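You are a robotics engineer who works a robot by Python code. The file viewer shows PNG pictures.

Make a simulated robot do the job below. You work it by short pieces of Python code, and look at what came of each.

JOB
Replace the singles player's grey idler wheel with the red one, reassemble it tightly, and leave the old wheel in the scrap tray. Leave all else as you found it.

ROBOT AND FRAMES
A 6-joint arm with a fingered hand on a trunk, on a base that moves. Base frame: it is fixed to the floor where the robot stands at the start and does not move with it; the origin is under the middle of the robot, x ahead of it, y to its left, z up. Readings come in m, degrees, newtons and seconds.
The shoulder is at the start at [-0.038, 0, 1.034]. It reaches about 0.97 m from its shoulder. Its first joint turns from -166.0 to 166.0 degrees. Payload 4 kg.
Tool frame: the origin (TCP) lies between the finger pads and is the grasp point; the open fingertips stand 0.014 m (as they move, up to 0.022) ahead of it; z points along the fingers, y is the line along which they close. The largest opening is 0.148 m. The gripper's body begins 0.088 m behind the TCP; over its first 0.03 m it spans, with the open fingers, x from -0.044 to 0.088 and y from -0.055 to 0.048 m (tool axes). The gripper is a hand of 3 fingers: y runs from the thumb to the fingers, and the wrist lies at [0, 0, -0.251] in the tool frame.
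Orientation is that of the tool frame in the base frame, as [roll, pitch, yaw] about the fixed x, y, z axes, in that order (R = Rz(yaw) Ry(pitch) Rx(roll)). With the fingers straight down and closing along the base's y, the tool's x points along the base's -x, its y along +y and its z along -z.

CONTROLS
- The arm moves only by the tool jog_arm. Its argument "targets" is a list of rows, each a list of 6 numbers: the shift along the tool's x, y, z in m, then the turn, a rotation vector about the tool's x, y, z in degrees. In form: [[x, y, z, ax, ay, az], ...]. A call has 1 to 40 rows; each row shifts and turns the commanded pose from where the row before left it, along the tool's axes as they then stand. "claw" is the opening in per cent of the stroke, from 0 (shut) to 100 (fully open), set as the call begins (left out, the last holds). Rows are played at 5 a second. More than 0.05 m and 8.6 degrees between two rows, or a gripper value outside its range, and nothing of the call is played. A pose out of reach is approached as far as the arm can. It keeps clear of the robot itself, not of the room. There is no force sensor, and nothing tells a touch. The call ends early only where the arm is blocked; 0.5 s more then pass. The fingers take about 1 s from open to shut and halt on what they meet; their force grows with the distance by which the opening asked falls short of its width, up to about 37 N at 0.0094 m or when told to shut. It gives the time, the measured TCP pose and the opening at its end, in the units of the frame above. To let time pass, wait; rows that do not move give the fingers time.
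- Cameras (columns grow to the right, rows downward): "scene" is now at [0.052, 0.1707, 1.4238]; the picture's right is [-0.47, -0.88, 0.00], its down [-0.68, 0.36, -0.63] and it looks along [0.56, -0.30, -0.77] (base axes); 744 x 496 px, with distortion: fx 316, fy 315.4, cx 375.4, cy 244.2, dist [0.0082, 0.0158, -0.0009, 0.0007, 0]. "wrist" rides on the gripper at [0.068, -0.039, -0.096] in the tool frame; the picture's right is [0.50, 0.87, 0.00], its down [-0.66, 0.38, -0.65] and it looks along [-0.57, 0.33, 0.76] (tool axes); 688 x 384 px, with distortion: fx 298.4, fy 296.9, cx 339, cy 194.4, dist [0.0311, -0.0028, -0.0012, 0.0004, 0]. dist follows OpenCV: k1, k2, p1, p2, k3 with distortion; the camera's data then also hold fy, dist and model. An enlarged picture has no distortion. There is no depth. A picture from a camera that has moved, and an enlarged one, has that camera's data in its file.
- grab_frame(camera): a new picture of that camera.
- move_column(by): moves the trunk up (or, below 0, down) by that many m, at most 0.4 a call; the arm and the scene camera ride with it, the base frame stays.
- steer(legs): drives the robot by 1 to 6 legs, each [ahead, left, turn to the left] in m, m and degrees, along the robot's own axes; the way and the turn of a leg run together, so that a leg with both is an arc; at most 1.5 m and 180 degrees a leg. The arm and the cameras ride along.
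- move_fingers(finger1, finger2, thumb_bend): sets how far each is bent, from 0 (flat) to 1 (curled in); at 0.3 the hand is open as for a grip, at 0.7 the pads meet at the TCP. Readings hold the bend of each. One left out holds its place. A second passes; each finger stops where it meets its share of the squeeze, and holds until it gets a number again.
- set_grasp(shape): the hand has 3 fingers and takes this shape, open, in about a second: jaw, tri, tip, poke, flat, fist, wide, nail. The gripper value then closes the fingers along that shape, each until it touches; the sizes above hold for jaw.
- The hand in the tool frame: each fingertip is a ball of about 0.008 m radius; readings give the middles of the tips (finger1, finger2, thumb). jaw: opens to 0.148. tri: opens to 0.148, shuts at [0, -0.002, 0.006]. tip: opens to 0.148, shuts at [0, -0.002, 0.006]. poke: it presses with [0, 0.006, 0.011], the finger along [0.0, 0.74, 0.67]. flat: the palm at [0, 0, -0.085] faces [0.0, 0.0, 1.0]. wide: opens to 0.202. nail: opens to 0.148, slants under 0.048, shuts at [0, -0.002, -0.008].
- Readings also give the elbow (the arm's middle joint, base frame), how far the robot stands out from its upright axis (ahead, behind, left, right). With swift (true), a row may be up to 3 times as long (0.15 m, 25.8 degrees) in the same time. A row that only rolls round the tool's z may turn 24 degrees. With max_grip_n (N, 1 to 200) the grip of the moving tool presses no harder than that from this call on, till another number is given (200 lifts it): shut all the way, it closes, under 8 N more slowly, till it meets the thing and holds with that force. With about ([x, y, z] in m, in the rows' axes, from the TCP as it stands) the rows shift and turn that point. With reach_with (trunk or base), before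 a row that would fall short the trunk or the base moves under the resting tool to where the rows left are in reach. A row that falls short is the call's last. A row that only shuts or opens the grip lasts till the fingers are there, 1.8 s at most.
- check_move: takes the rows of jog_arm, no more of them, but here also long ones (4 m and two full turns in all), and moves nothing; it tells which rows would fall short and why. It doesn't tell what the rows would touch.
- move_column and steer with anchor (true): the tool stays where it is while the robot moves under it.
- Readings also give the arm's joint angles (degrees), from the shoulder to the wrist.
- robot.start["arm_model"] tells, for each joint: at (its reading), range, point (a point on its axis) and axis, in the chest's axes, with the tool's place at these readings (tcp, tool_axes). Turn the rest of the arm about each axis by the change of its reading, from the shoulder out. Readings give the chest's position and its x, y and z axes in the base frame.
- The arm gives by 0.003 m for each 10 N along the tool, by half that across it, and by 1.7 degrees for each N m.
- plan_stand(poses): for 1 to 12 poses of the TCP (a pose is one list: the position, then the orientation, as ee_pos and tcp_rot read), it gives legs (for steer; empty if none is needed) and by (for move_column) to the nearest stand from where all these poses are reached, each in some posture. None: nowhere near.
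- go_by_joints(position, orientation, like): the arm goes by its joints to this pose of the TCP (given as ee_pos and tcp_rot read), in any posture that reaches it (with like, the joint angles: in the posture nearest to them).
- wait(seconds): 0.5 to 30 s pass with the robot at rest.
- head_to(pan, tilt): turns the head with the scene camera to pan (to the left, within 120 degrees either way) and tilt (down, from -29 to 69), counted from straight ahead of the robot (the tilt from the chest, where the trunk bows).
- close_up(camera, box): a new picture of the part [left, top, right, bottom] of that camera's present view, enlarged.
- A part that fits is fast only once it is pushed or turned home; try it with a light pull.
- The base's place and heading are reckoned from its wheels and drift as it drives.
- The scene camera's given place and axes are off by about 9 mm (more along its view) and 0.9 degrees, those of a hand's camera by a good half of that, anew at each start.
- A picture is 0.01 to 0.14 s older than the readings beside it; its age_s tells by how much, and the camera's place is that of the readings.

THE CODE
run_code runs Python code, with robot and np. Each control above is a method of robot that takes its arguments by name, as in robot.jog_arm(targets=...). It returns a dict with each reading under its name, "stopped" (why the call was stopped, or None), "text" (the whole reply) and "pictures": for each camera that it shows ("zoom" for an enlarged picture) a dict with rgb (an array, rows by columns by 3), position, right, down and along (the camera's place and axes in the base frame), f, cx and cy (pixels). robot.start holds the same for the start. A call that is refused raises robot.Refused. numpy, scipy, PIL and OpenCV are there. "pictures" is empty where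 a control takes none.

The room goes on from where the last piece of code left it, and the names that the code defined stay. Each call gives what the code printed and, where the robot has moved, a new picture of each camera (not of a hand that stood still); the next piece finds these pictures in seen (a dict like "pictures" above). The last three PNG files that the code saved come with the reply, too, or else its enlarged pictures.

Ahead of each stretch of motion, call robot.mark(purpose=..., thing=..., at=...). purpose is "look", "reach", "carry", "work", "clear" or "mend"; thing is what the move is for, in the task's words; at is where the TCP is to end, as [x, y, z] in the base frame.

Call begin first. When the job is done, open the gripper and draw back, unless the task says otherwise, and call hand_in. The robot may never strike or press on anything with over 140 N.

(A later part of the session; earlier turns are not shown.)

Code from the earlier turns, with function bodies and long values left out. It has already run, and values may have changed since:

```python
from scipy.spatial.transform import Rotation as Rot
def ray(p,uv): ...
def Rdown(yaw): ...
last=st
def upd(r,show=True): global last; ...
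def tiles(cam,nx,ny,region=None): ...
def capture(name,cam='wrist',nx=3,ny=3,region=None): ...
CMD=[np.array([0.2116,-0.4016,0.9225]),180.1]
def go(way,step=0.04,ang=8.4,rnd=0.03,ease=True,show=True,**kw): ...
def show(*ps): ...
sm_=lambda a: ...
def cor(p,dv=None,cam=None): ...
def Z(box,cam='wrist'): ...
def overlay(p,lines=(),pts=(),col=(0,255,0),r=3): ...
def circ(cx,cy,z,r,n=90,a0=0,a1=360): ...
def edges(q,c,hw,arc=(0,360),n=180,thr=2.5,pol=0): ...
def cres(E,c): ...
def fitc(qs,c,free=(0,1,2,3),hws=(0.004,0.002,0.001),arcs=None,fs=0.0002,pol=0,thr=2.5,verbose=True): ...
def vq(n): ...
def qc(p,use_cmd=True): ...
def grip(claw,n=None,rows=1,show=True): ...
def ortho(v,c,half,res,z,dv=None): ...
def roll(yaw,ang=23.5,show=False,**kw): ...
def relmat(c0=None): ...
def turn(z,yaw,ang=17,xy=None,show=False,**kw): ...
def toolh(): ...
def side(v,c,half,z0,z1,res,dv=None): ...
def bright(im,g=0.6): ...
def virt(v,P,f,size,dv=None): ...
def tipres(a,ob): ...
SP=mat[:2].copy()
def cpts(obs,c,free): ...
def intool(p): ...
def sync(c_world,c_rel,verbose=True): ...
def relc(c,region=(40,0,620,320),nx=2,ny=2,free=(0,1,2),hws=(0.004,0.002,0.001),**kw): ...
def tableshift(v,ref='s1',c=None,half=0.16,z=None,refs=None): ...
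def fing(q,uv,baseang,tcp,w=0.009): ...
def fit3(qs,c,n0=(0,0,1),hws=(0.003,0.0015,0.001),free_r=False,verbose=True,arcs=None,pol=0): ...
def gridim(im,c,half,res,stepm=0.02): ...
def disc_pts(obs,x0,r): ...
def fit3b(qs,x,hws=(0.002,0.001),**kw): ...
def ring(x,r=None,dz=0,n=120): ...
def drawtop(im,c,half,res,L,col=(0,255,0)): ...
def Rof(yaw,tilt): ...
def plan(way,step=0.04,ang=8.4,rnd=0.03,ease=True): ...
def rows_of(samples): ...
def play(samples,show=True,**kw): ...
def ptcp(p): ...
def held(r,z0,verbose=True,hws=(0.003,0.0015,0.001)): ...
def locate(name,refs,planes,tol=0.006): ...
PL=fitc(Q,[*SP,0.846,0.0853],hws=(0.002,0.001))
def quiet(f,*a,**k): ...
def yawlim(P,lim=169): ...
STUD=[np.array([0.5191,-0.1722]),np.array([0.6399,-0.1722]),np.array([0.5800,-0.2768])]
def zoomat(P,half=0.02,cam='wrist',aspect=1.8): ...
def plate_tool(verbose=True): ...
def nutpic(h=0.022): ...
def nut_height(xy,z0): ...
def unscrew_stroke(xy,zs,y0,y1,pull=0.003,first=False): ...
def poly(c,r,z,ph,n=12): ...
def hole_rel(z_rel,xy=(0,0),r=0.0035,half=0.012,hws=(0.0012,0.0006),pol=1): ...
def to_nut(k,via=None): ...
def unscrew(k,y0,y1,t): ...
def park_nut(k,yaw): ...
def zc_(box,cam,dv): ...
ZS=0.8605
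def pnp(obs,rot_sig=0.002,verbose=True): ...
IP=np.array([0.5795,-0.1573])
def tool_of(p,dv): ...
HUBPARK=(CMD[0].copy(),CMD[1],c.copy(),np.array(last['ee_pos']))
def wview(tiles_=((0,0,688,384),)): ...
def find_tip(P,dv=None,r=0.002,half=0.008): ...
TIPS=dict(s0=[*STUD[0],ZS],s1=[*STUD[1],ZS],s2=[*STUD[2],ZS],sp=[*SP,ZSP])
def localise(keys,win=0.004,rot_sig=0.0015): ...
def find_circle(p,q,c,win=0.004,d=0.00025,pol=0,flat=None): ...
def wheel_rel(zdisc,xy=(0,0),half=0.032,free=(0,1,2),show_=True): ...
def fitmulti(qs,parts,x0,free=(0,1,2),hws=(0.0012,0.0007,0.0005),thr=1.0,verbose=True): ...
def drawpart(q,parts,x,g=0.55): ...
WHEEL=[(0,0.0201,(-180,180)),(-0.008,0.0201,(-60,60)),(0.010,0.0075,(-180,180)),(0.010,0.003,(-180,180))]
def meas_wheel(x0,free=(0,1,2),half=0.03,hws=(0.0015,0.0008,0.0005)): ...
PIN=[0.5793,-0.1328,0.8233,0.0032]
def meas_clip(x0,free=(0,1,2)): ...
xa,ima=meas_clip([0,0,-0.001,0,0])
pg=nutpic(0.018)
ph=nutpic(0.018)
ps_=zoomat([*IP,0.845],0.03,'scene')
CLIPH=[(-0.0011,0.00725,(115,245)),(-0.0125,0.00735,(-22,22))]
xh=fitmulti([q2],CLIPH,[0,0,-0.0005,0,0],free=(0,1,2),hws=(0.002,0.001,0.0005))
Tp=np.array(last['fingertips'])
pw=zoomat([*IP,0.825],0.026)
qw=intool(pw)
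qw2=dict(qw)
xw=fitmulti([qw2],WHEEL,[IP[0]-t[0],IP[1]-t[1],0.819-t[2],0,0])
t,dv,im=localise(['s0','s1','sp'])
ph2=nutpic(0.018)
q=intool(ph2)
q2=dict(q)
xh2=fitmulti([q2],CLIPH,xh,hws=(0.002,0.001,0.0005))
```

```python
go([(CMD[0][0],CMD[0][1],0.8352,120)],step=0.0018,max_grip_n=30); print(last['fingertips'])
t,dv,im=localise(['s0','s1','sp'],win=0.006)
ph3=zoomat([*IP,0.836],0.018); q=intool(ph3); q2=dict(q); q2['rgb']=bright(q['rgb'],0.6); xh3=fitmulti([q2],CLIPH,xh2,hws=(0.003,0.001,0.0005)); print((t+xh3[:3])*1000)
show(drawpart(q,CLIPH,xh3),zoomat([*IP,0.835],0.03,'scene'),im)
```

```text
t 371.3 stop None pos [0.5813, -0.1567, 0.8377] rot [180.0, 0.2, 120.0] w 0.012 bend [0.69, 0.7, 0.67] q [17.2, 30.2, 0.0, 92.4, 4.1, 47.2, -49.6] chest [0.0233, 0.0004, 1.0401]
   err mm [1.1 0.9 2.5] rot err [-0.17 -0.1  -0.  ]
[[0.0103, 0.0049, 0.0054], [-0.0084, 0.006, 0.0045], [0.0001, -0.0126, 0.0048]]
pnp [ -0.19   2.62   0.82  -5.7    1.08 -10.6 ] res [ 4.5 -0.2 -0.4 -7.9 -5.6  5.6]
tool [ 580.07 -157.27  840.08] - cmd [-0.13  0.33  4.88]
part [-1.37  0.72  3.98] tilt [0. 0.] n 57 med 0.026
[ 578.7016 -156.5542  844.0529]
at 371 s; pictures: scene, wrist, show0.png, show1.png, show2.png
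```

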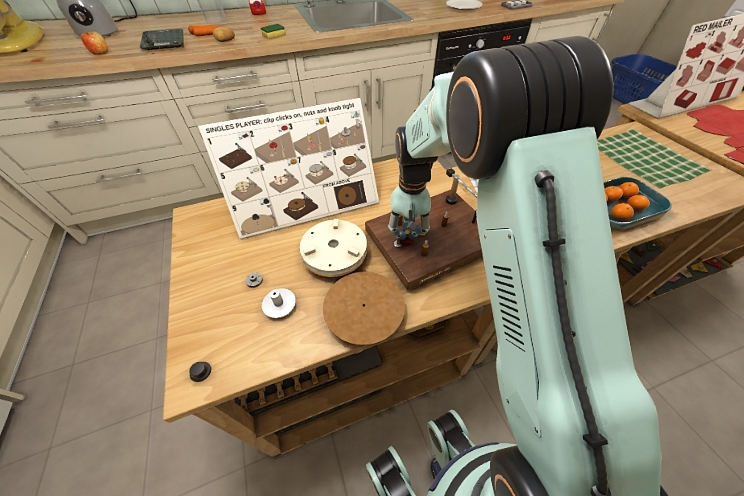

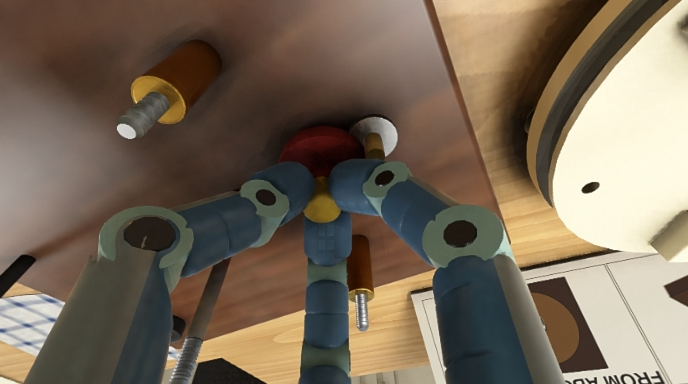

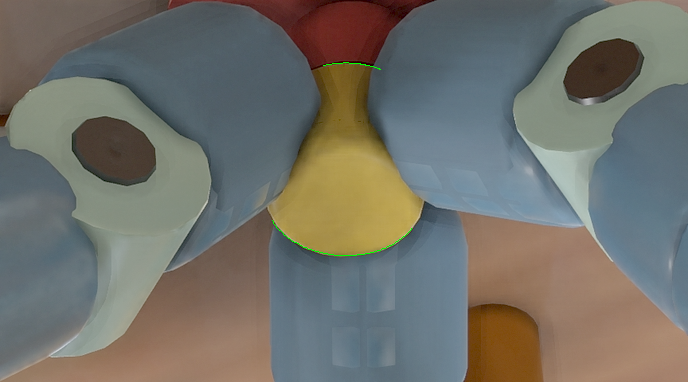

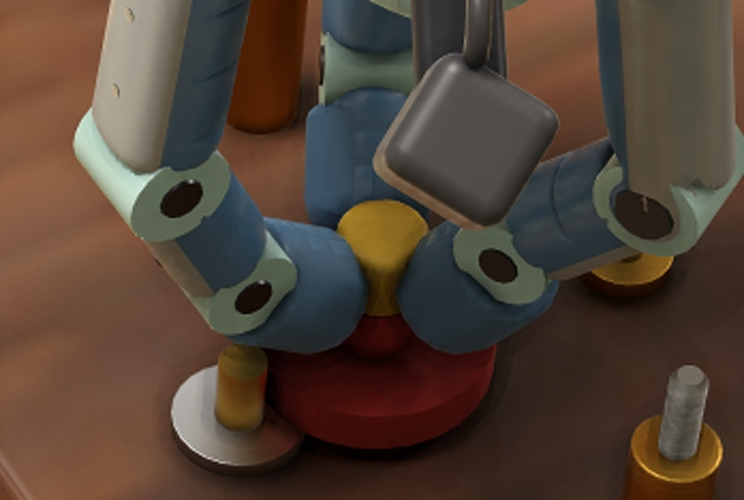

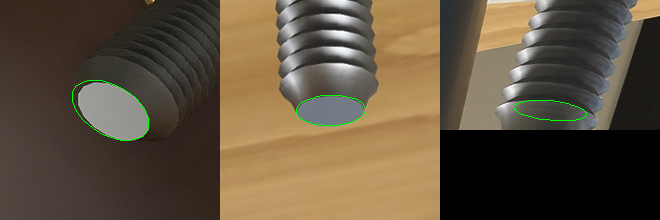

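```python
go([(CMD[0][0],CMD[0][1],0.8405,120)],step=0.003,claw=15,show=False)
s_a=zoomat([*IP,0.833],0.016,'scene'); w_a=zoomat([*IP,0.833],0.014)
grip(0,2.5)
go([(CMD[0][0],CMD[0][1],0.8455,120)],step=0.0015); print(last['fingertips'])
s_b=zoomat([*IP,0.833],0.016,'scene'); w_b=zoomat([*IP,0.833],0.014)
show(np.hstack([s_a['rgb'][:,150:600],s_b['rgb'][:,150:600]]),np.hstack([bright(w_a['rgb']),bright(w_b['rgb'])]))
```

```text
t 373.1 stop None pos [0.5815, -0.1565, 0.8376] rot [-179.9, 0.1, 120.0] w 0.0109 bend [0.67, 0.67, 0.67] q [17.2, 30.1, 0.0, 92.5, 4.1, 47.3, -49.6] chest [0.0244, 0.0001, 1.0402]
   tips [[0.012, 0.0074, 0.0054], [-0.0112, 0.0071, 0.006], [0.0004, -0.0135, 0.0054]] err mm [ 1.3  1.1 -2.9]
t 374.4 stop None pos [0.5809, -0.1569, 0.842] rot [-179.9, 0.1, 120.0] w 0.0105 bend [0.67, 0.67, 0.67] q [17.2, 29.7, 0.0, 92.5, 4.0, 47.6, -49.6] chest [0.0247, 0.0, 1.0402]
   err mm [ 0.7  0.7 -3.5] rot err [-0.14  0.04 -0.  ]
[[0.012, 0.0074, 0.0054], [-0.0112, 0.0071, 0.006], [0.0004, -0.0135, 0.0054]]
at 374 s; pictures: scene, wrist, show0.png, show1.png
```

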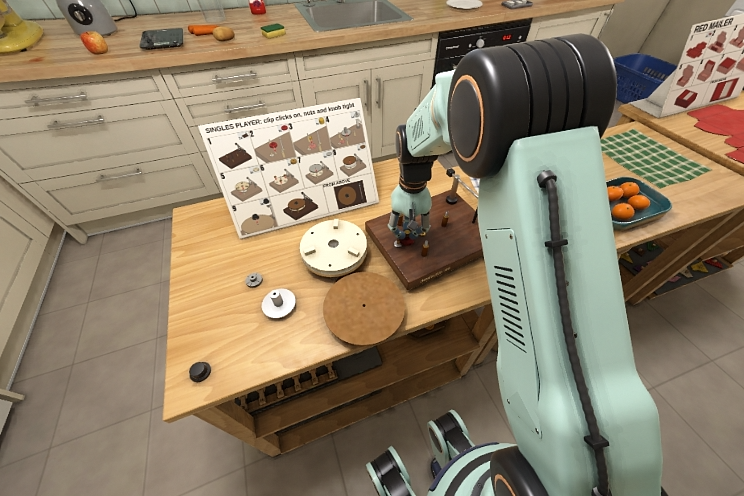

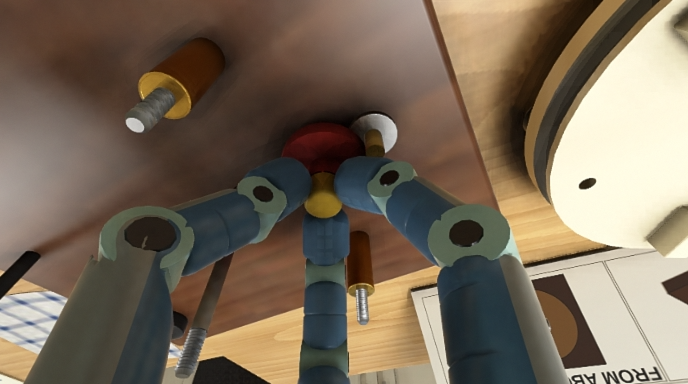

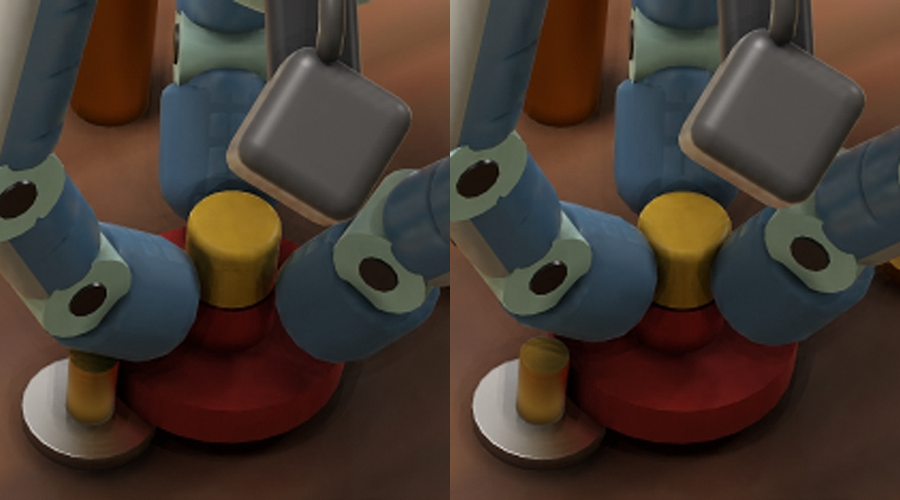

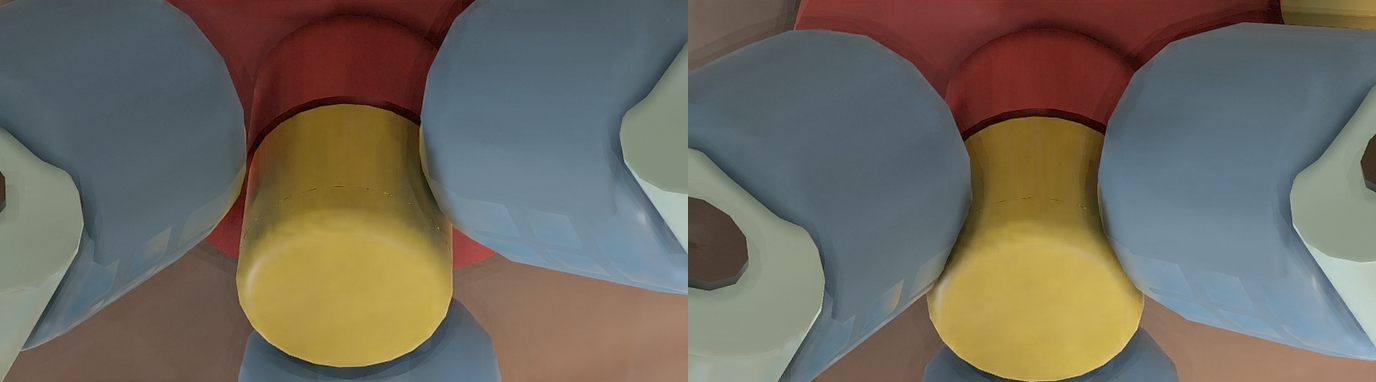

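```python
robot.mark(purpose='clear',thing='clip',at=[float(IP[0]),float(IP[1]),0.90])
CMD[0][2]-=0.002
go([(CMD[0][0],CMD[0][1],0.865,120)],step=0.01,claw=27,ease=False,show=False)
robot.mark(purpose='reach',thing='hub',at=[0.5765,0.194,0.808])
hp=HUBPARK[0][:2]+HUBPARK[2][:2]
go([(IP[0],IP[1]+0.01,0.905,118),(*hp,0.90,90),(*hp,0.845,90)],step=0.045,rnd=0.04)
HUB=[(0,0.011,(-180,180)),(0,0.0035,(-180,180)),(-0.040,0.0388,(-110,110))]
def meas_hub(x0,free=(0,1,2),hws=(0.003,0.0015,0.0008)):
    pa=zoomat(CMD[0]+np.array(x0[:3]),0.016); pb=zoomat(CMD[0]+np.array(x0[:3])+[0,0,-0.035],0.046)
    qa=intool(pa);qb=intool(pb)
    x=fitmulti([qb,qa],HUB,x0,free=free,hws=hws); return x,np.hstack([drawpart(qa,HUB,x,0.8),drawpart(qb,HUB,x,0.8)])
xh,imh=meas_hub([0,0,0.8165-CMD[0][2],0,0])
show(imh)
```

```text
t 378.3 stop None pos [0.5766, 0.1937, 0.8446] rot [-179.8, 0.2, 89.9] w 0.0397 bend [0.59, 0.59, 0.59] q [-21.0, 31.0, 0.0, 89.9, -4.9, 49.7, 24.0] chest [0.0245, 0.0001, 1.0402]
   err mm [ 0.1 -0.1 -0.4] rot err [-0.2  0.2 -0.1]
part [  0.93  -0.62 -30.75] tilt [0. 0.] n 549 med 0.088
at 378 s; pictures: scene, wrist, show0.png
```

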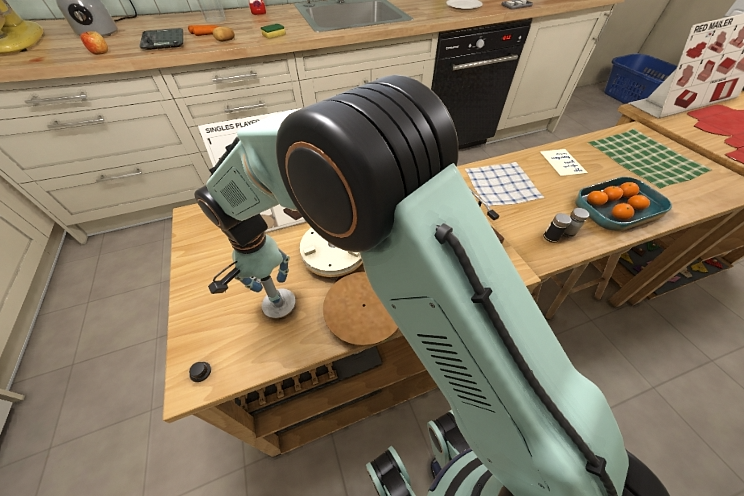

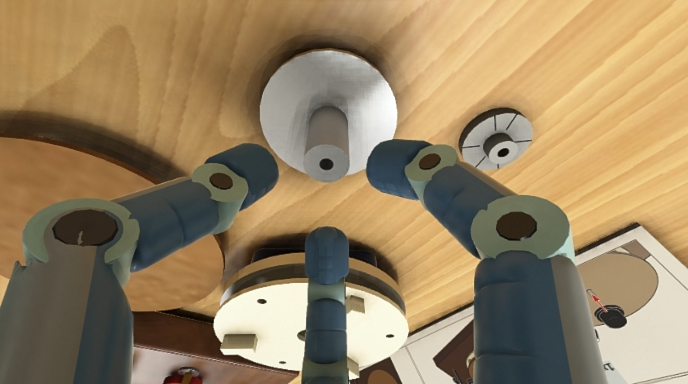

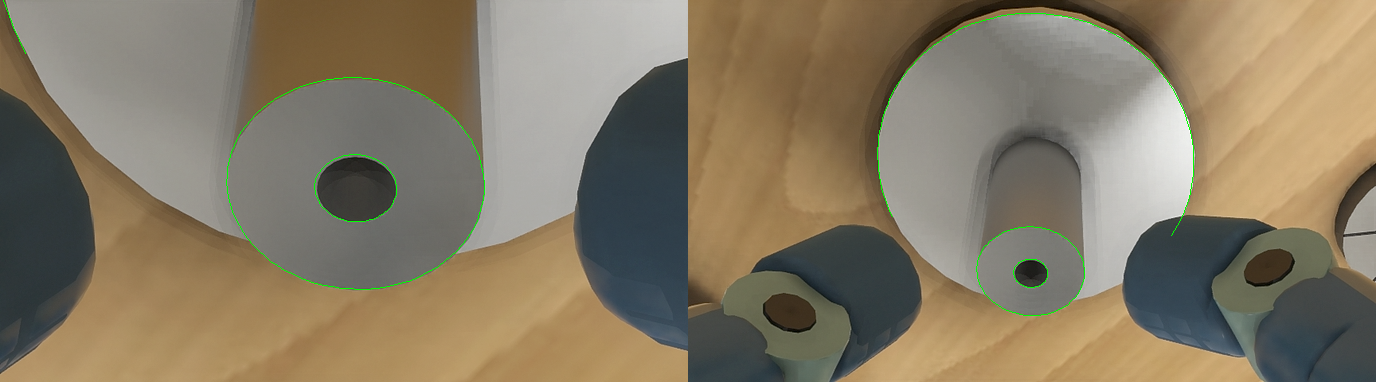

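```python
xb,_=meas_hub(xh,free=(0,1,2,3,4),hws=(0.001,0.0006))
tg=CMD[0]+xh[:3]+[0,0,-0.005]
go([(tg[0],tg[1],tg[2]+0.015,90),(*tg,90)],step=0.012,rnd=0.005,show=False)
xb2,_=meas_hub([0,0,0.005,0,0],free=(0,1,2,3,4))
robot.mark(purpose='carry',thing='hub',at=[float(SP[0]),float(SP[1]),0.86])
grip(0,14)
xb3,_=meas_hub(xb2,free=(0,1,2,3,4))
go([(tg[0],tg[1],0.845,90)],step=0.015,ease=False,show=False)
go([(tg[0],tg[1]-0.01,0.94,90),(SP[0],SP[1]+0.004,0.968,90),(SP[0],SP[1],0.951,90)],step=0.04,rnd=0.05)
xb4,imh=meas_hub(xb3,free=(0,1,2,3,4))
t,dv,im=localise(['s1',PIN,[*IP,0.819,0.0201]])
show(imh,im,zoomat([*SP,0.9],0.05,'scene'))
```

```text
part [  1.    -0.75 -30.92] tilt [0.36 0.23] n 545 med 0.076
part [0.52 0.39 4.41] tilt [0.37 0.27] n 534 med 0.073
t 381.3 stop None pos [0.5773, 0.1931, 0.8096] rot [-179.8, 0.2, 90.0] w 0.0165 bend [0.65, 0.67, 0.65] q [-20.6, 34.2, 0.0, 90.6, -5.1, 45.6, 24.0] chest [0.0245, 0.0001, 1.0402]
   tips [[0.0143, 0.0077, 0.0062], [-0.0136, 0.0073, 0.0058], [0.0003, -0.0166, 0.0066]] err mm [-0.1 -0.1  0.3]
part [0.33 0.53 5.4 ] tilt [-0.29  0.48] n 545 med 0.075
t 386.0 stop None pos [0.5797, -0.2055, 0.9512] rot [-179.9, 0.0, 90.0] w 0.0163 bend [0.65, 0.67, 0.65] q [23.1, 24.1, 0.0, 82.8, 4.6, 63.5, -24.7] chest [0.0244, 0.0, 1.0402]
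   err mm [0.2 1.4 0.2] rot err [0.  0.1 0. ]
part [0.85 1.05 5.47] tilt [-0.3   0.49] n 549 med 0.068
pnp [ 1.6  -1.73 -4.67 -2.78  2.82  6.7 ] res [  9.1   2.3  -8.5  14.9   0.2 -18.7]
tool [ 581.72 -208.51  947.3 ] - cmd [ 2.2  -1.57 -3.7 ]
at 386 s; pictures: scene, wrist, show0.png, show1.png, show2.png
```

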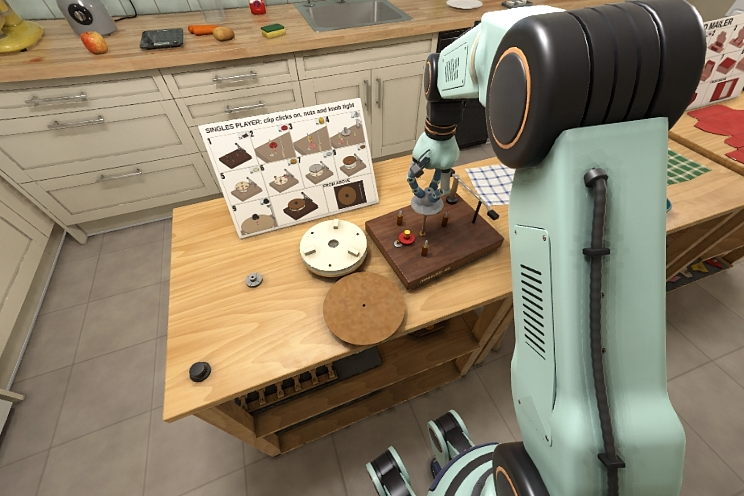

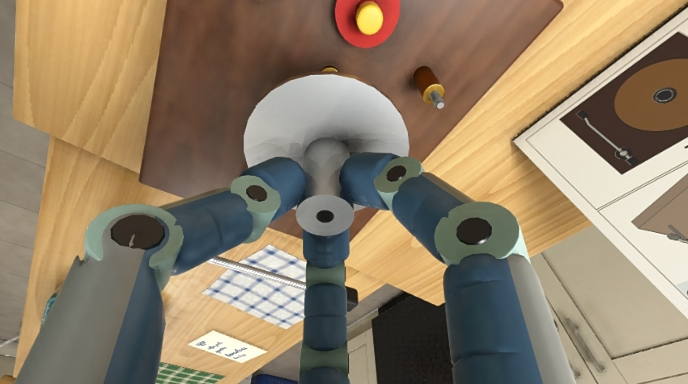

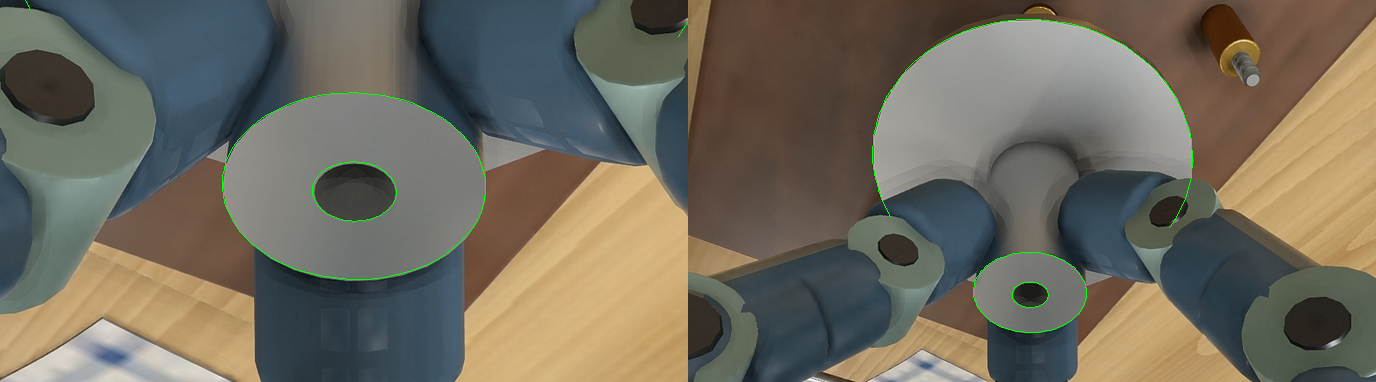

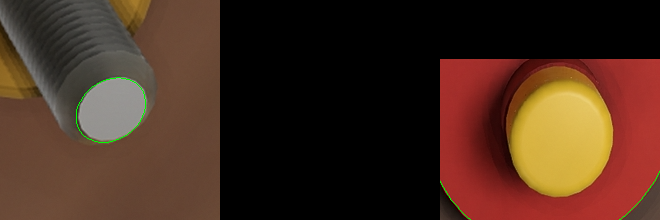

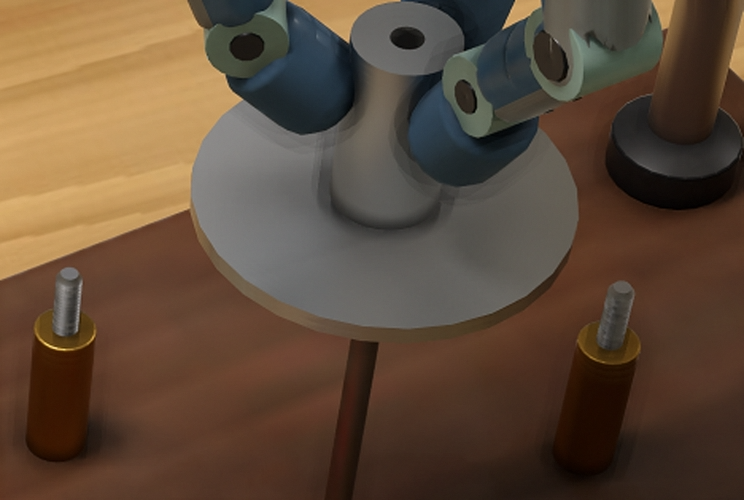

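```python
BIAS=0.5*(xb[3:5]+xb2[3:5])
def hub_bottom(x):
    tl=x[3:5]-BIAS; return x[:3]+Rot.from_rotvec([tl[0],tl[1],0]).apply([0,0,-0.054])
t,dv,im=localise(['s1',[*IP,0.819,0.0201]],rot_sig=0.001)
print('bottom',(t+hub_bottom(xb4))*1000,'spindle',SP*1000)
s8=capture('s8','scene',2,2,(365,185,495,275))
def scene_reg(keys):
    obs=[]
    for k in keys:
        c=np.array(TIPS[k]+[0.002]) if isinstance(k,str) else np.array(k,float)
        p=zoomat(c[:3],max(0.02,c[3]*1.5),'scene'); uv,im,_=find_circle(p,cor(p,cam='scene'),c,0.004,d=0.0004); obs.append((p,uv,c[:3]))
    return pnp(obs,0.001)
dvs=scene_reg(['s0','s1','s2'])
p=zoomat([*SP,0.935],0.05,'scene'); q=cor(p,dvs,'scene')
xs=fitmulti([q],HUB,np.r_[t+xb4[:3],xb4[3:]-BIAS],free=(0,1),hws=(0.002,0.001)); print('wrist says',(t+xb4[:3])*1000)
show(drawpart(q,HUB,xs,0.9),im)
```

```text
pnp [-0.72  0.05  1.07  0.25 -0.08 -0.4 ] res [-0.5  0.4  0.5 -0.4]
tool [ 579.14 -206.72  952.92] - cmd [-0.38  0.22  1.92]
bottom [ 579.7507 -206.3001  904.3941] spindle [ 579.5181 -206.9397]
pnp [ 0.4   0.36  0.51 -0.04 -0.11 -0.05] res [-0.4  0.4  0.4 -0.2  0.1 -0.3]
part [ 580.29 -205.53  958.39] tilt [-0.67  0.24] n 306 med 0.12
wrist says [ 579.9814 -205.6728  958.39  ]
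at 386 s; pictures: show0.png, show1.png
```

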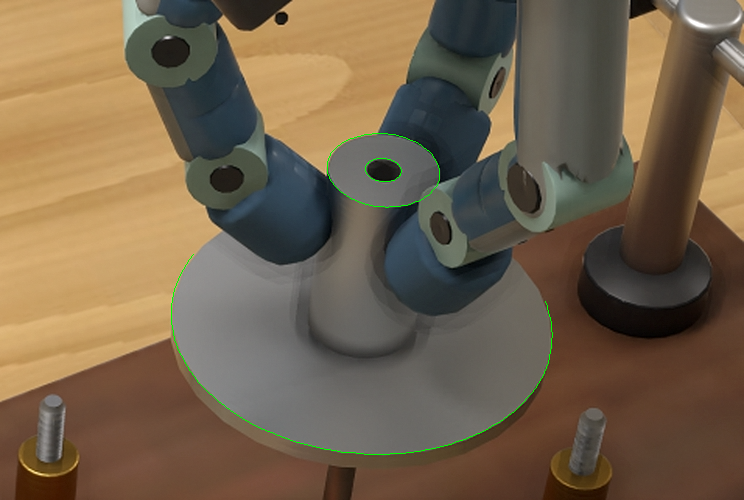

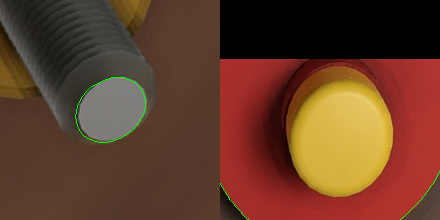

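```python
e=np.array([-0.00035,-0.0008,0])
go([(*(CMD[0]+e+[0,0,-0.006]),90),(*(CMD[0]+e+[0,0,-0.019]),90)],step=0.003,rnd=0)
xb5,imh=meas_hub(xb4,free=(0,1,2,3,4)); t,dv,im=localise(['s1',[*IP,0.819,0.0201]],rot_sig=0.001); print('bottom',(t+hub_bottom(xb5))*1000)
show(imh)
```

```text
t 388.2 stop None pos [0.5798, -0.2072, 0.9328] rot [-179.9, 0.0, 90.0] w 0.0165 bend [0.65, 0.67, 0.65] q [23.0, 25.2, 0.0, 84.2, 4.7, 60.9, -24.9] chest [0.0245, 0.0, 1.0402]
   err mm [0.6 0.5 0.8] rot err [0.  0.1 0. ]
part [1.3  1.07 5.54] tilt [-0.47  1.12] n 554 med 0.066
pnp [-0.08  1.14  0.77  0.36 -0.13 -0.53] res [-0.6  0.5  0.6 -0.5]
tool [ 578.69 -207.42  933.95] - cmd [-0.47  0.32  1.95]
bottom [ 579.175  -207.137   885.4974]
at 388 s; pictures: scene, wrist, show0.png
```

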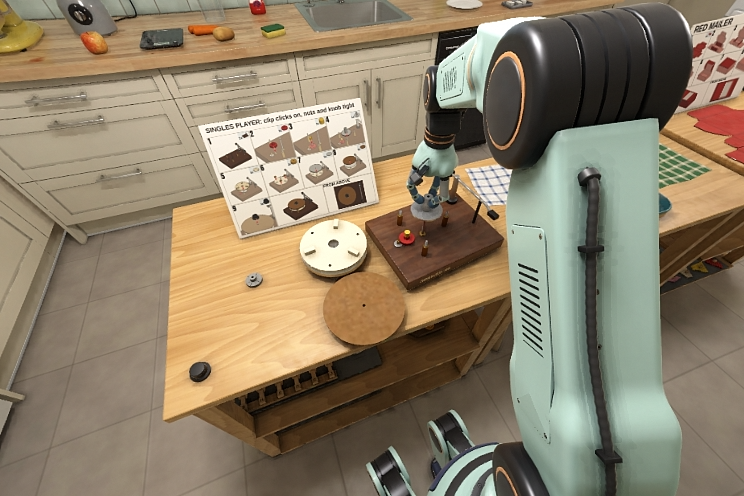

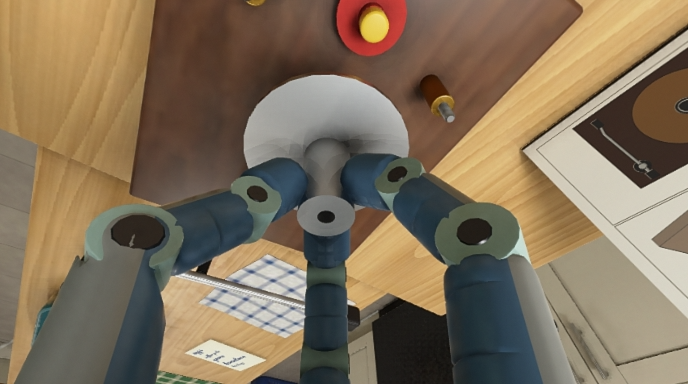

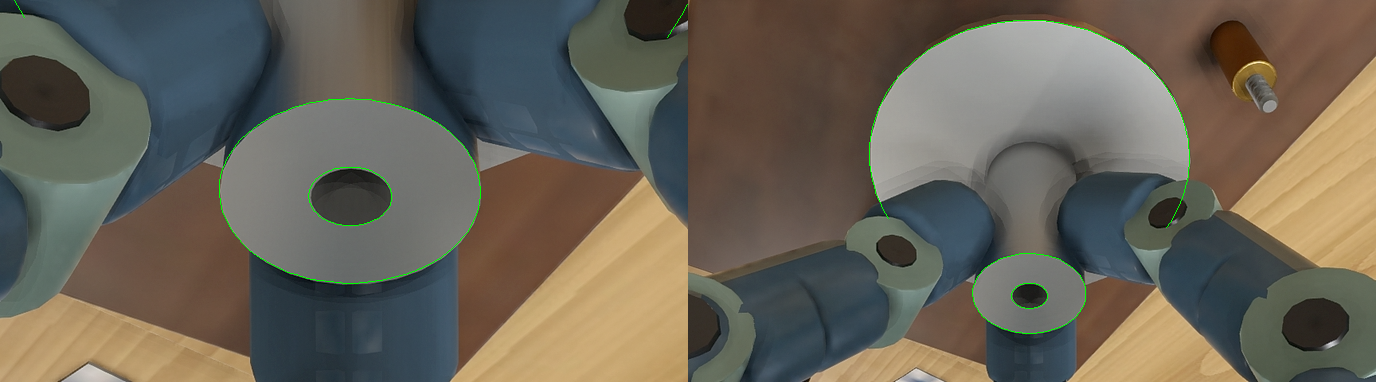

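```python
x_,y_=CMD[0][:2]+[-0.0004,-0.0005]
go([(x_,y_,0.905,90),(x_,y_,0.874,90)],step=0.009,rnd=0,ease=False,show=False)
go([(x_,y_,0.8582,90)],step=0.004)
xb6,imh=meas_hub(xb5*[0.5,0.5,1,0.3,0.3],free=(0,1,2,3,4))
robot.mark(purpose='clear',thing='hub',at=[float(SP[0]),float(SP[1]),0.92])
grip(30)
t,dv,im=localise(['s0','s2','sp'])
xb7,imh2=meas_hub(xb6,free=(0,1,2,3,4)); print('hub top',(t+xb7[:3])*1000)
show(imh2,im,zoomat([*SP,0.84],0.06,'scene'))
```

```text
t 391.6 stop None pos [0.5804, -0.2073, 0.8592] rot [-179.9, 0.0, 90.0] w 0.0166 bend [0.65, 0.67, 0.65] q [22.5, 30.7, 0.0, 87.9, 5.2, 51.8, -25.3] chest [0.0244, 0.0, 1.0402]
   err mm [1.6 0.9 1. ] rot err [0.  0.1 0. ]
part [1.12 1.27 5.6 ] tilt [-0.2  0.9] n 483 med 0.057
t 392.8 stop None pos [0.5804, -0.2073, 0.8592] rot [-179.9, 0.0, 90.0] w 0.0462 bend [0.58, 0.58, 0.57] q [22.5, 30.8, 0.0, 87.9, 5.1, 51.8, -25.3] chest [0.0244, 0.0001, 1.0402]
   tips [[0.0263, 0.0152, 0.0059], [-0.026, 0.015, 0.0053], [-0.001, -0.0299, 0.0063]] err mm [1.6 0.9 1. ]
pnp [-0.76  0.45  0.78 -3.63 -0.49  0.85] res [ 0.   0.   0.   1.9 -0.  -1.1]
tool [ 578.89 -208.55  858.9 ] - cmd [ 0.12 -0.31  0.7 ]
part [0.58 0.87 5.57] tilt [0.23 0.32] n 461 med 0.058
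hub top [ 579.4717 -207.6741  864.4703]
at 393 s; pictures: scene, wrist, show0.png, show1.png, show2.png
```

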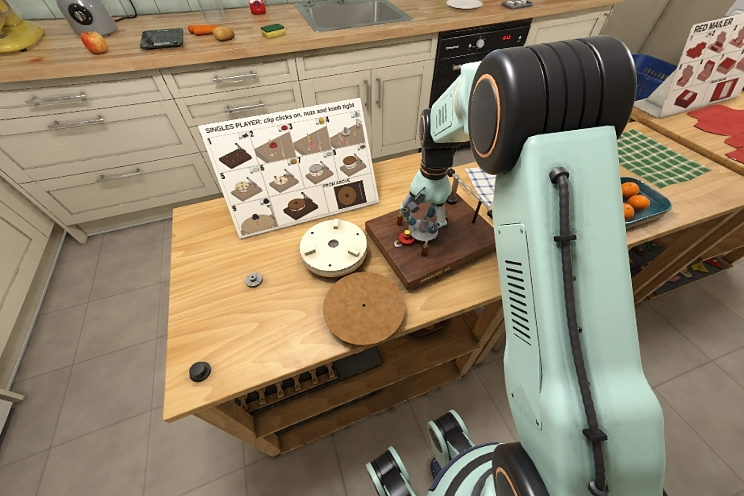

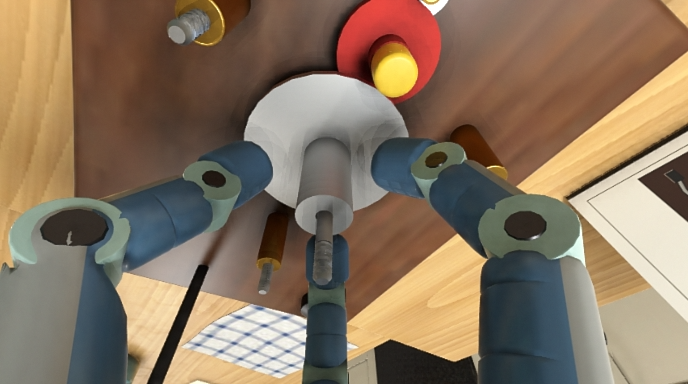

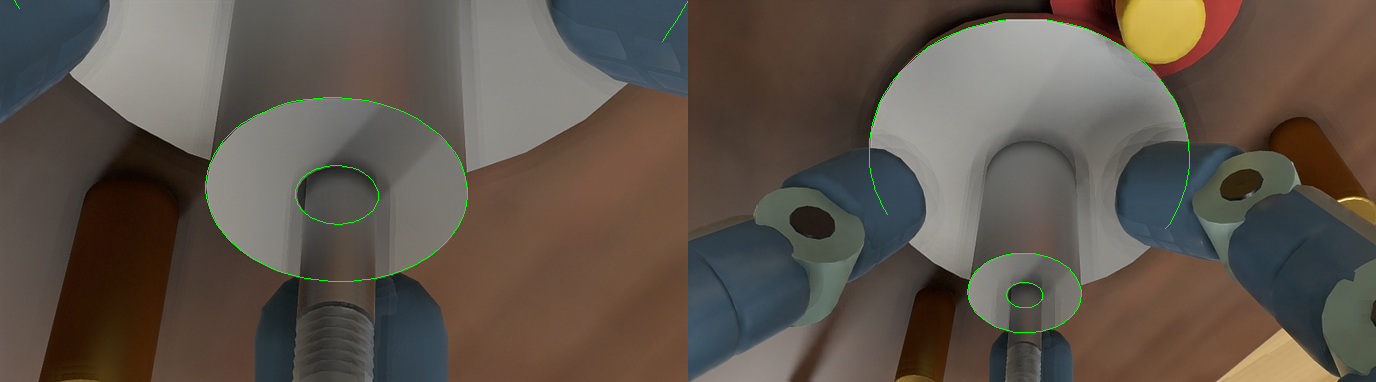

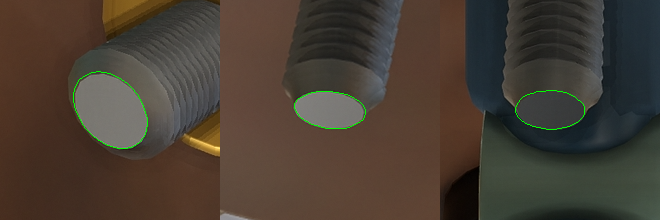

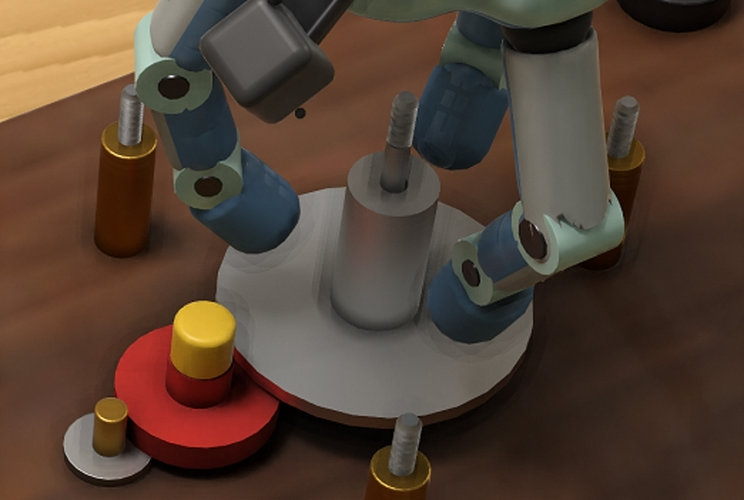

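```python
go([(CMD[0][0],CMD[0][1],0.912,90)],step=0.015,ease=False,show=False)
robot.mark(purpose='reach',thing='plate',at=[0.6575,0.0165,0.80])
go([(CMD[0][0]+0.003,CMD[0][1]+0.01,0.925,93),(0.6574,0.0167,0.90,140),(0.6574,0.0167,0.865,140)],step=0.04,rnd=0.03,claw=100,show=False)
upd(robot.set_grasp(shape='wide'))
d=fit3b([intool(p) for p in tiles('wrist',2,2)],np.r_[0,0,0.811-CMD[0][2],0,0,PL[3]],hws=(0.003,0.0015,0.001))
tg=CMD[0]+d[:3]+[0,0,-0.0108]
go([(tg[0],tg[1],tg[2]+0.025,140),(*tg,140)],step=0.015,rnd=0.005)
d=held(PL[3],0.0108)
show(Z([280,195,400,300],'scene'))
```

```text
t 397.1 stop None pos [0.6587, 0.0182, 0.865] rot [179.9, 0.0, 139.7] w 0.2008 bend [0.04, 0.07, 0.0] q [-1.6, 34.9, 0.0, 77.0, -0.2, 57.4, -48.0] chest [0.0244, 0.0001, 1.0402]
disc [ -1.26   0.18 -54.54] tilt [-0.09  0.03]
t 398.8 stop None pos [0.6565, 0.0173, 0.7989] rot [179.9, 0.0, 139.7] w 0.2005 bend [0.04, 0.08, 0.0] q [-1.5, 40.1, 0.0, 79.1, -0.3, 50.1, -48.0] chest [0.0244, 0.0001, 1.0402]
   err mm [ 0.4  0.4 -0.8] rot err [ 0.08 -0.06 -0.3 ]
disc [ 0.67  0.35 10.08] tilt [-0.07  0.04]
   in tool [ -0.29   0.69 -10.08]
at 399 s; pictures: scene, wrist, show0.png
```

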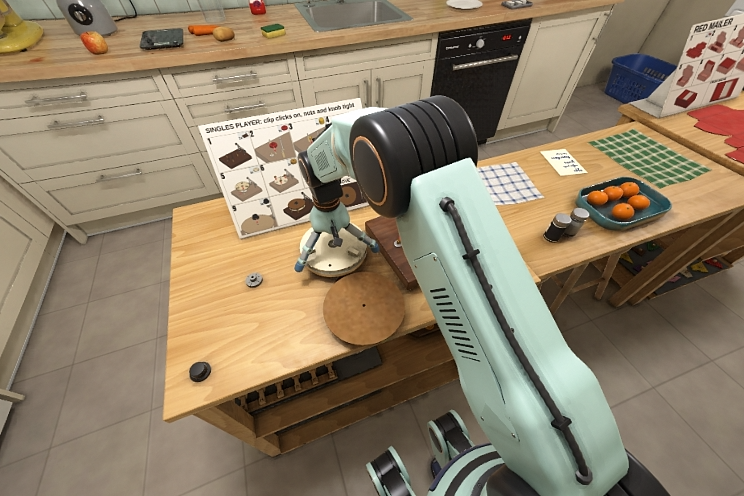

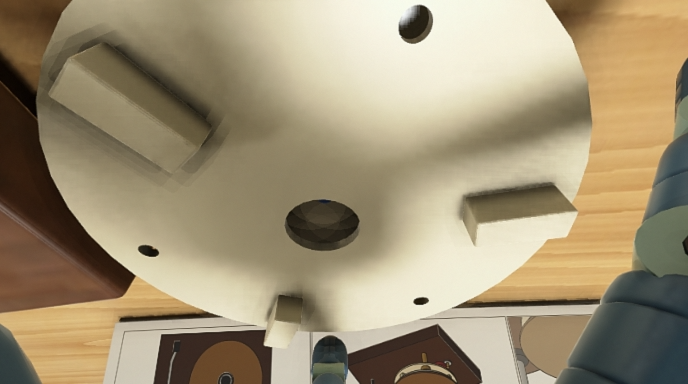

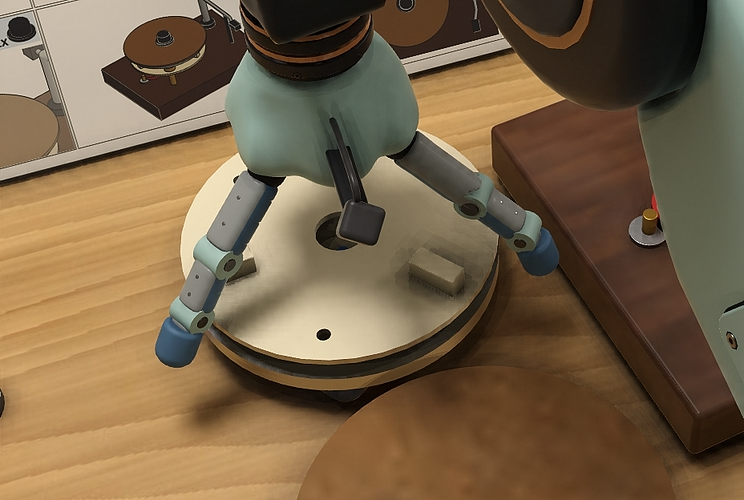

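```python
def plate_pose(z0,dyaw=0,verbose=True):
    """held plate relative to the TCP: rim, then the three stud holes"""
    d=quiet(held,PL[3],z0); Rr=Rot.from_rotvec([d[3],d[4],0]).as_matrix(); n=Rr[:,2]; H=[];ims=[]
    for a in np.radians(np.array([150,30,-90])+dyaw):
        c=d[:3]+Rr@np.array([0.07*np.cos(a),0.07*np.sin(a),0]); p=zoomat(CMD[0]+c,0.012); q=intool(p)
        uv,im,_=find_circle(p,q,np.r_[c,0.0037],0.003,d=0.0004,pol=1); o,dd=ray(q,uv); H.append(o+dd*((d[:3]-o)@n)/(dd@n)); ims.append(im)
    H=np.array(H); cen=H.mean(0); ang=np.degrees(np.arctan2(H[:,1]-cen[1],H[:,0]-cen[0]))-[150,30,-90]
    if verbose: print('plate',np.round(d[:3]*1000,2),'tilt',np.round(np.degrees(d[3:5]),2),'holes centre',np.round(cen*1000,2),'angles',np.round(ang,2),'radii',np.round(np.linalg.norm(H-cen,axis=1)*1000,2))
    return d,H,np.hstack(ims)
Sc=np.mean(STUD,0); print('studs',Sc*1000,[np.degrees(np.arctan2(*(s-Sc)[::-1])) for s in STUD],[np.linalg.norm(s-Sc)*1000 for s in STUD])
d0,H0,im0=plate_pose(0.010)
robot.mark(purpose='carry',thing='plate',at=[float(SP[0]),float(SP[1]),0.838])
grip(0,5)
go([(CMD[0][0],CMD[0][1],CMD[0][2]+0.018,140)],step=0.006)
d1,H1,im1=plate_pose(0.009)
show(np.vstack([im0,im1]),Z([280,195,400,300],'scene'))
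```

```text
studs [ 579.6667 -207.0667] [np.float64(150.07207654675585), np.float64(30.064833016275617), np.float64(-89.7261216867791)] [np.float64(69.88566058609987), np.float64(69.59697471075084), np.float64(69.73413001456954)]
plate [ 0.67  0.35 10.08] tilt [-0.07  0.04] holes centre [ 0.81  0.33 10.08] angles [0.01 0.07 0.02] radii [69.75 69.78 69.83]
t 400.7 stop None pos [0.6576, 0.0166, 0.8009] rot [179.8, 0.1, 139.6] w 0.175 bend [0.2, 0.21, 0.16] q [-1.5, 40.0, 0.0, 79.1, -0.2, 50.1, -48.0] chest [0.0243, 0.0, 1.0402]
   tips [[0.0821, 0.0469, -0.0027], [-0.0799, 0.0464, -0.0012], [0.0001, -0.0933, -0.0012]] err mm [ 1.5 -0.3  1.2]
t 402.0 stop None pos [0.6562, 0.0175, 0.8185] rot [179.9, 0.0, 139.7] w 0.1746 bend [0.2, 0.22, 0.16] q [-1.5, 38.4, 0.0, 79.0, -0.3, 51.9, -48.0] chest [0.0245, 0.0001, 1.0402]
   err mm [0.1 0.6 0.8] rot err [ 0.08 -0.06 -0.3 ]
plate [-0.73  0.73  9.26] tilt [-0.13  0.11] holes centre [-0.73  0.67  9.26] angles [0.35 0.24 0.14] radii [69.82 70.04 69.81]
at 402 s; pictures: scene, wrist, show0.png, show1.png
```

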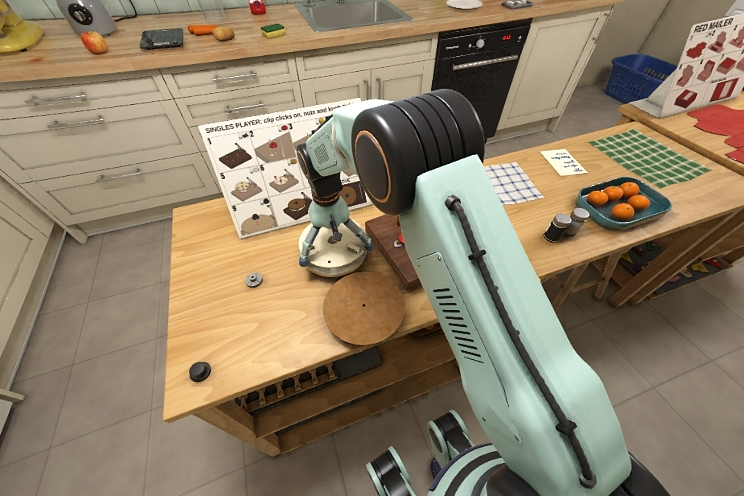

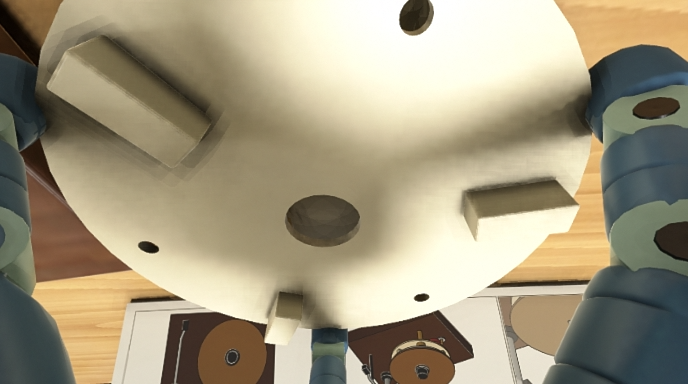

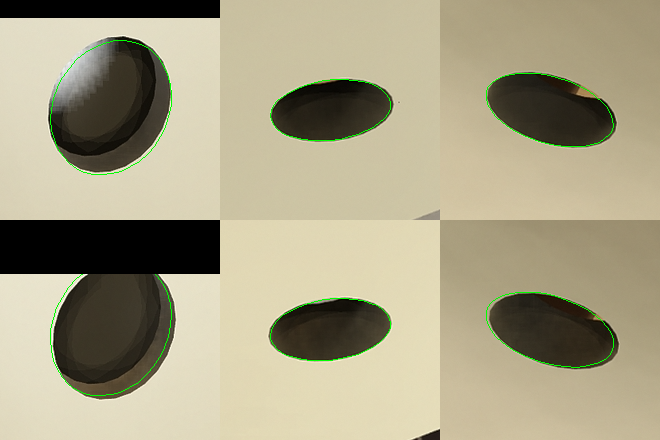

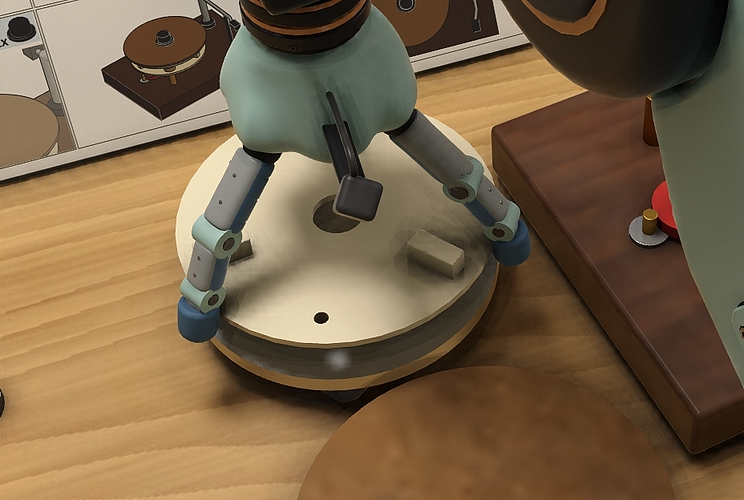

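```python
tx=SP-d1[:2]
go([(CMD[0][0]-0.003,CMD[0][1]-0.008,0.908,140),(tx[0],tx[1]+0.002,0.908,140),(*tx,0.895,140),(*tx,0.868,140)],step=0.03,rnd=0.035)
d2,H2,im2=plate_pose(0.009)
t,dv,im=localise(['sp',[*SP,0.8647,0.011]],rot_sig=0.001)
print('holes - studs',(t+H2)[:,:2]*1000-np.array(STUD)*1000)
show(np.hstack([im2,im]),Z([375,175,480,265],'scene'))
```

```text
t 405.2 stop None pos [0.5816, -0.2077, 0.8671] rot [-179.9, 0.1, 139.7] w 0.1731 bend [0.2, 0.22, 0.15] q [22.4, 30.0, 0.0, 87.4, 4.9, 52.9, -74.7] chest [0.0245, 0.0, 1.0402]
   err mm [ 1.4 -0.  -0.9] rot err [-0.14 -0.01 -0.3 ]
plate [-0.32  1.07  8.68] tilt [0.22 0.11] holes centre [-0.35  1.13  8.68] angles [0.26 0.06 0.06] radii [69.9  70.04 69.76]
pnp [-0.18 -0.45 -0.94  1.56 -0.4  -0.  ] res [-3.3 -0.2  4.1  0.2]
tool [ 580.72 -207.97  867.88] - cmd [ 0.47 -0.3  -0.12]
holes - studs [[0.5842 0.0359]
 [1.092  0.4404]
 [0.4485 0.1963]]
at 405 s; pictures: scene, wrist, show0.png, show1.png
```

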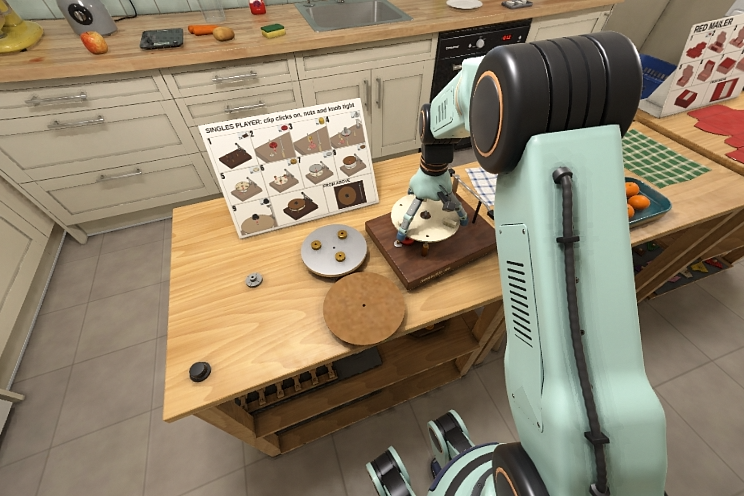

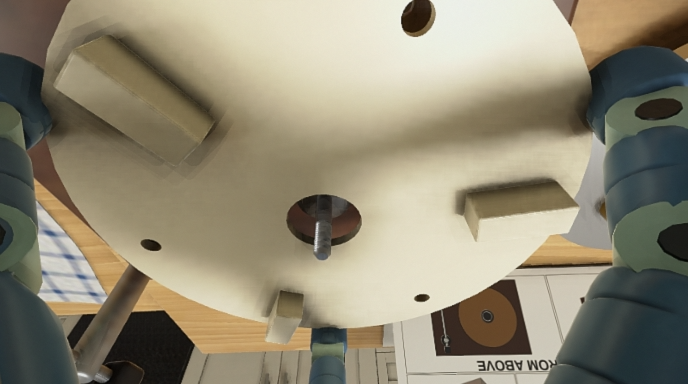

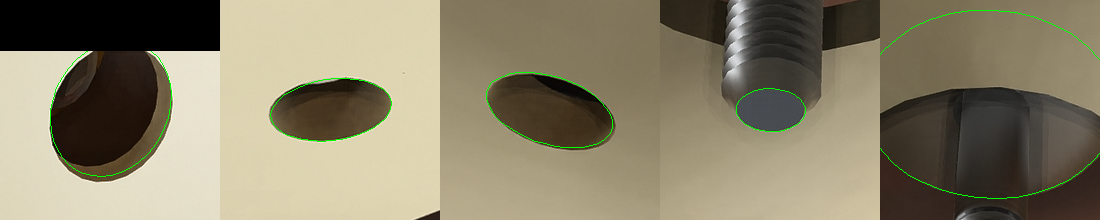

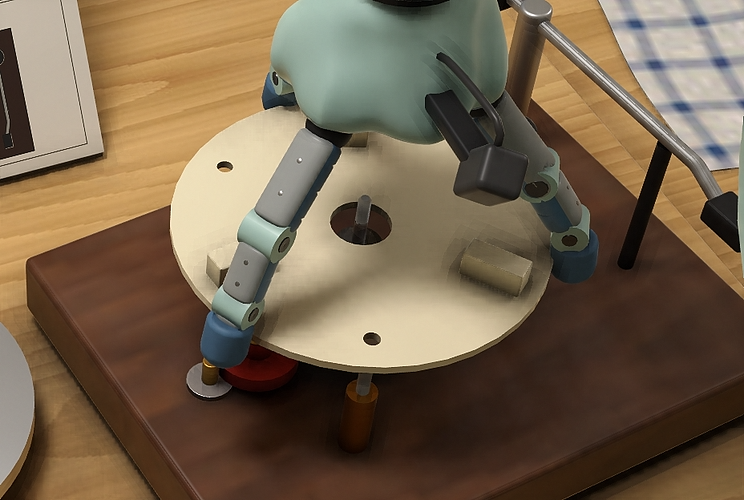

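```python
go([(CMD[0][0]-0.0007,CMD[0][1]-0.0002,0.8585,140)],step=0.003,show=False)
d2,H2,im2=plate_pose(0.0085)
t,dv,im=localise(['sp','s0'],rot_sig=0.001,win=0.003)
print('holes - studs',(t+H2)[:,:2]*1000-np.array(STUD)*1000)
show(np.hstack([im2,im]),zoomat([*STUD[0],ZS],0.012))
```

```text
plate [-0.09  1.1   8.62] tilt [0.1  0.06] holes centre [-0.08  1.12  8.62] angles [0.49 0.26 0.3 ] radii [69.9  70.01 69.71]
pnp [-0.44  0.29  0.15  1.74  0.07 -3.18] res [-2.5 -0.8  2.   0.6]
tool [ 579.8  -207.51  859.55] - cmd [0.25 0.36 1.05]
holes - studs [[-0.2119  0.2412]
 [ 0.2887  1.0917]
 [ 0.091   0.7025]]
at 407 s; pictures: scene, wrist, show0.png, show1.png
```

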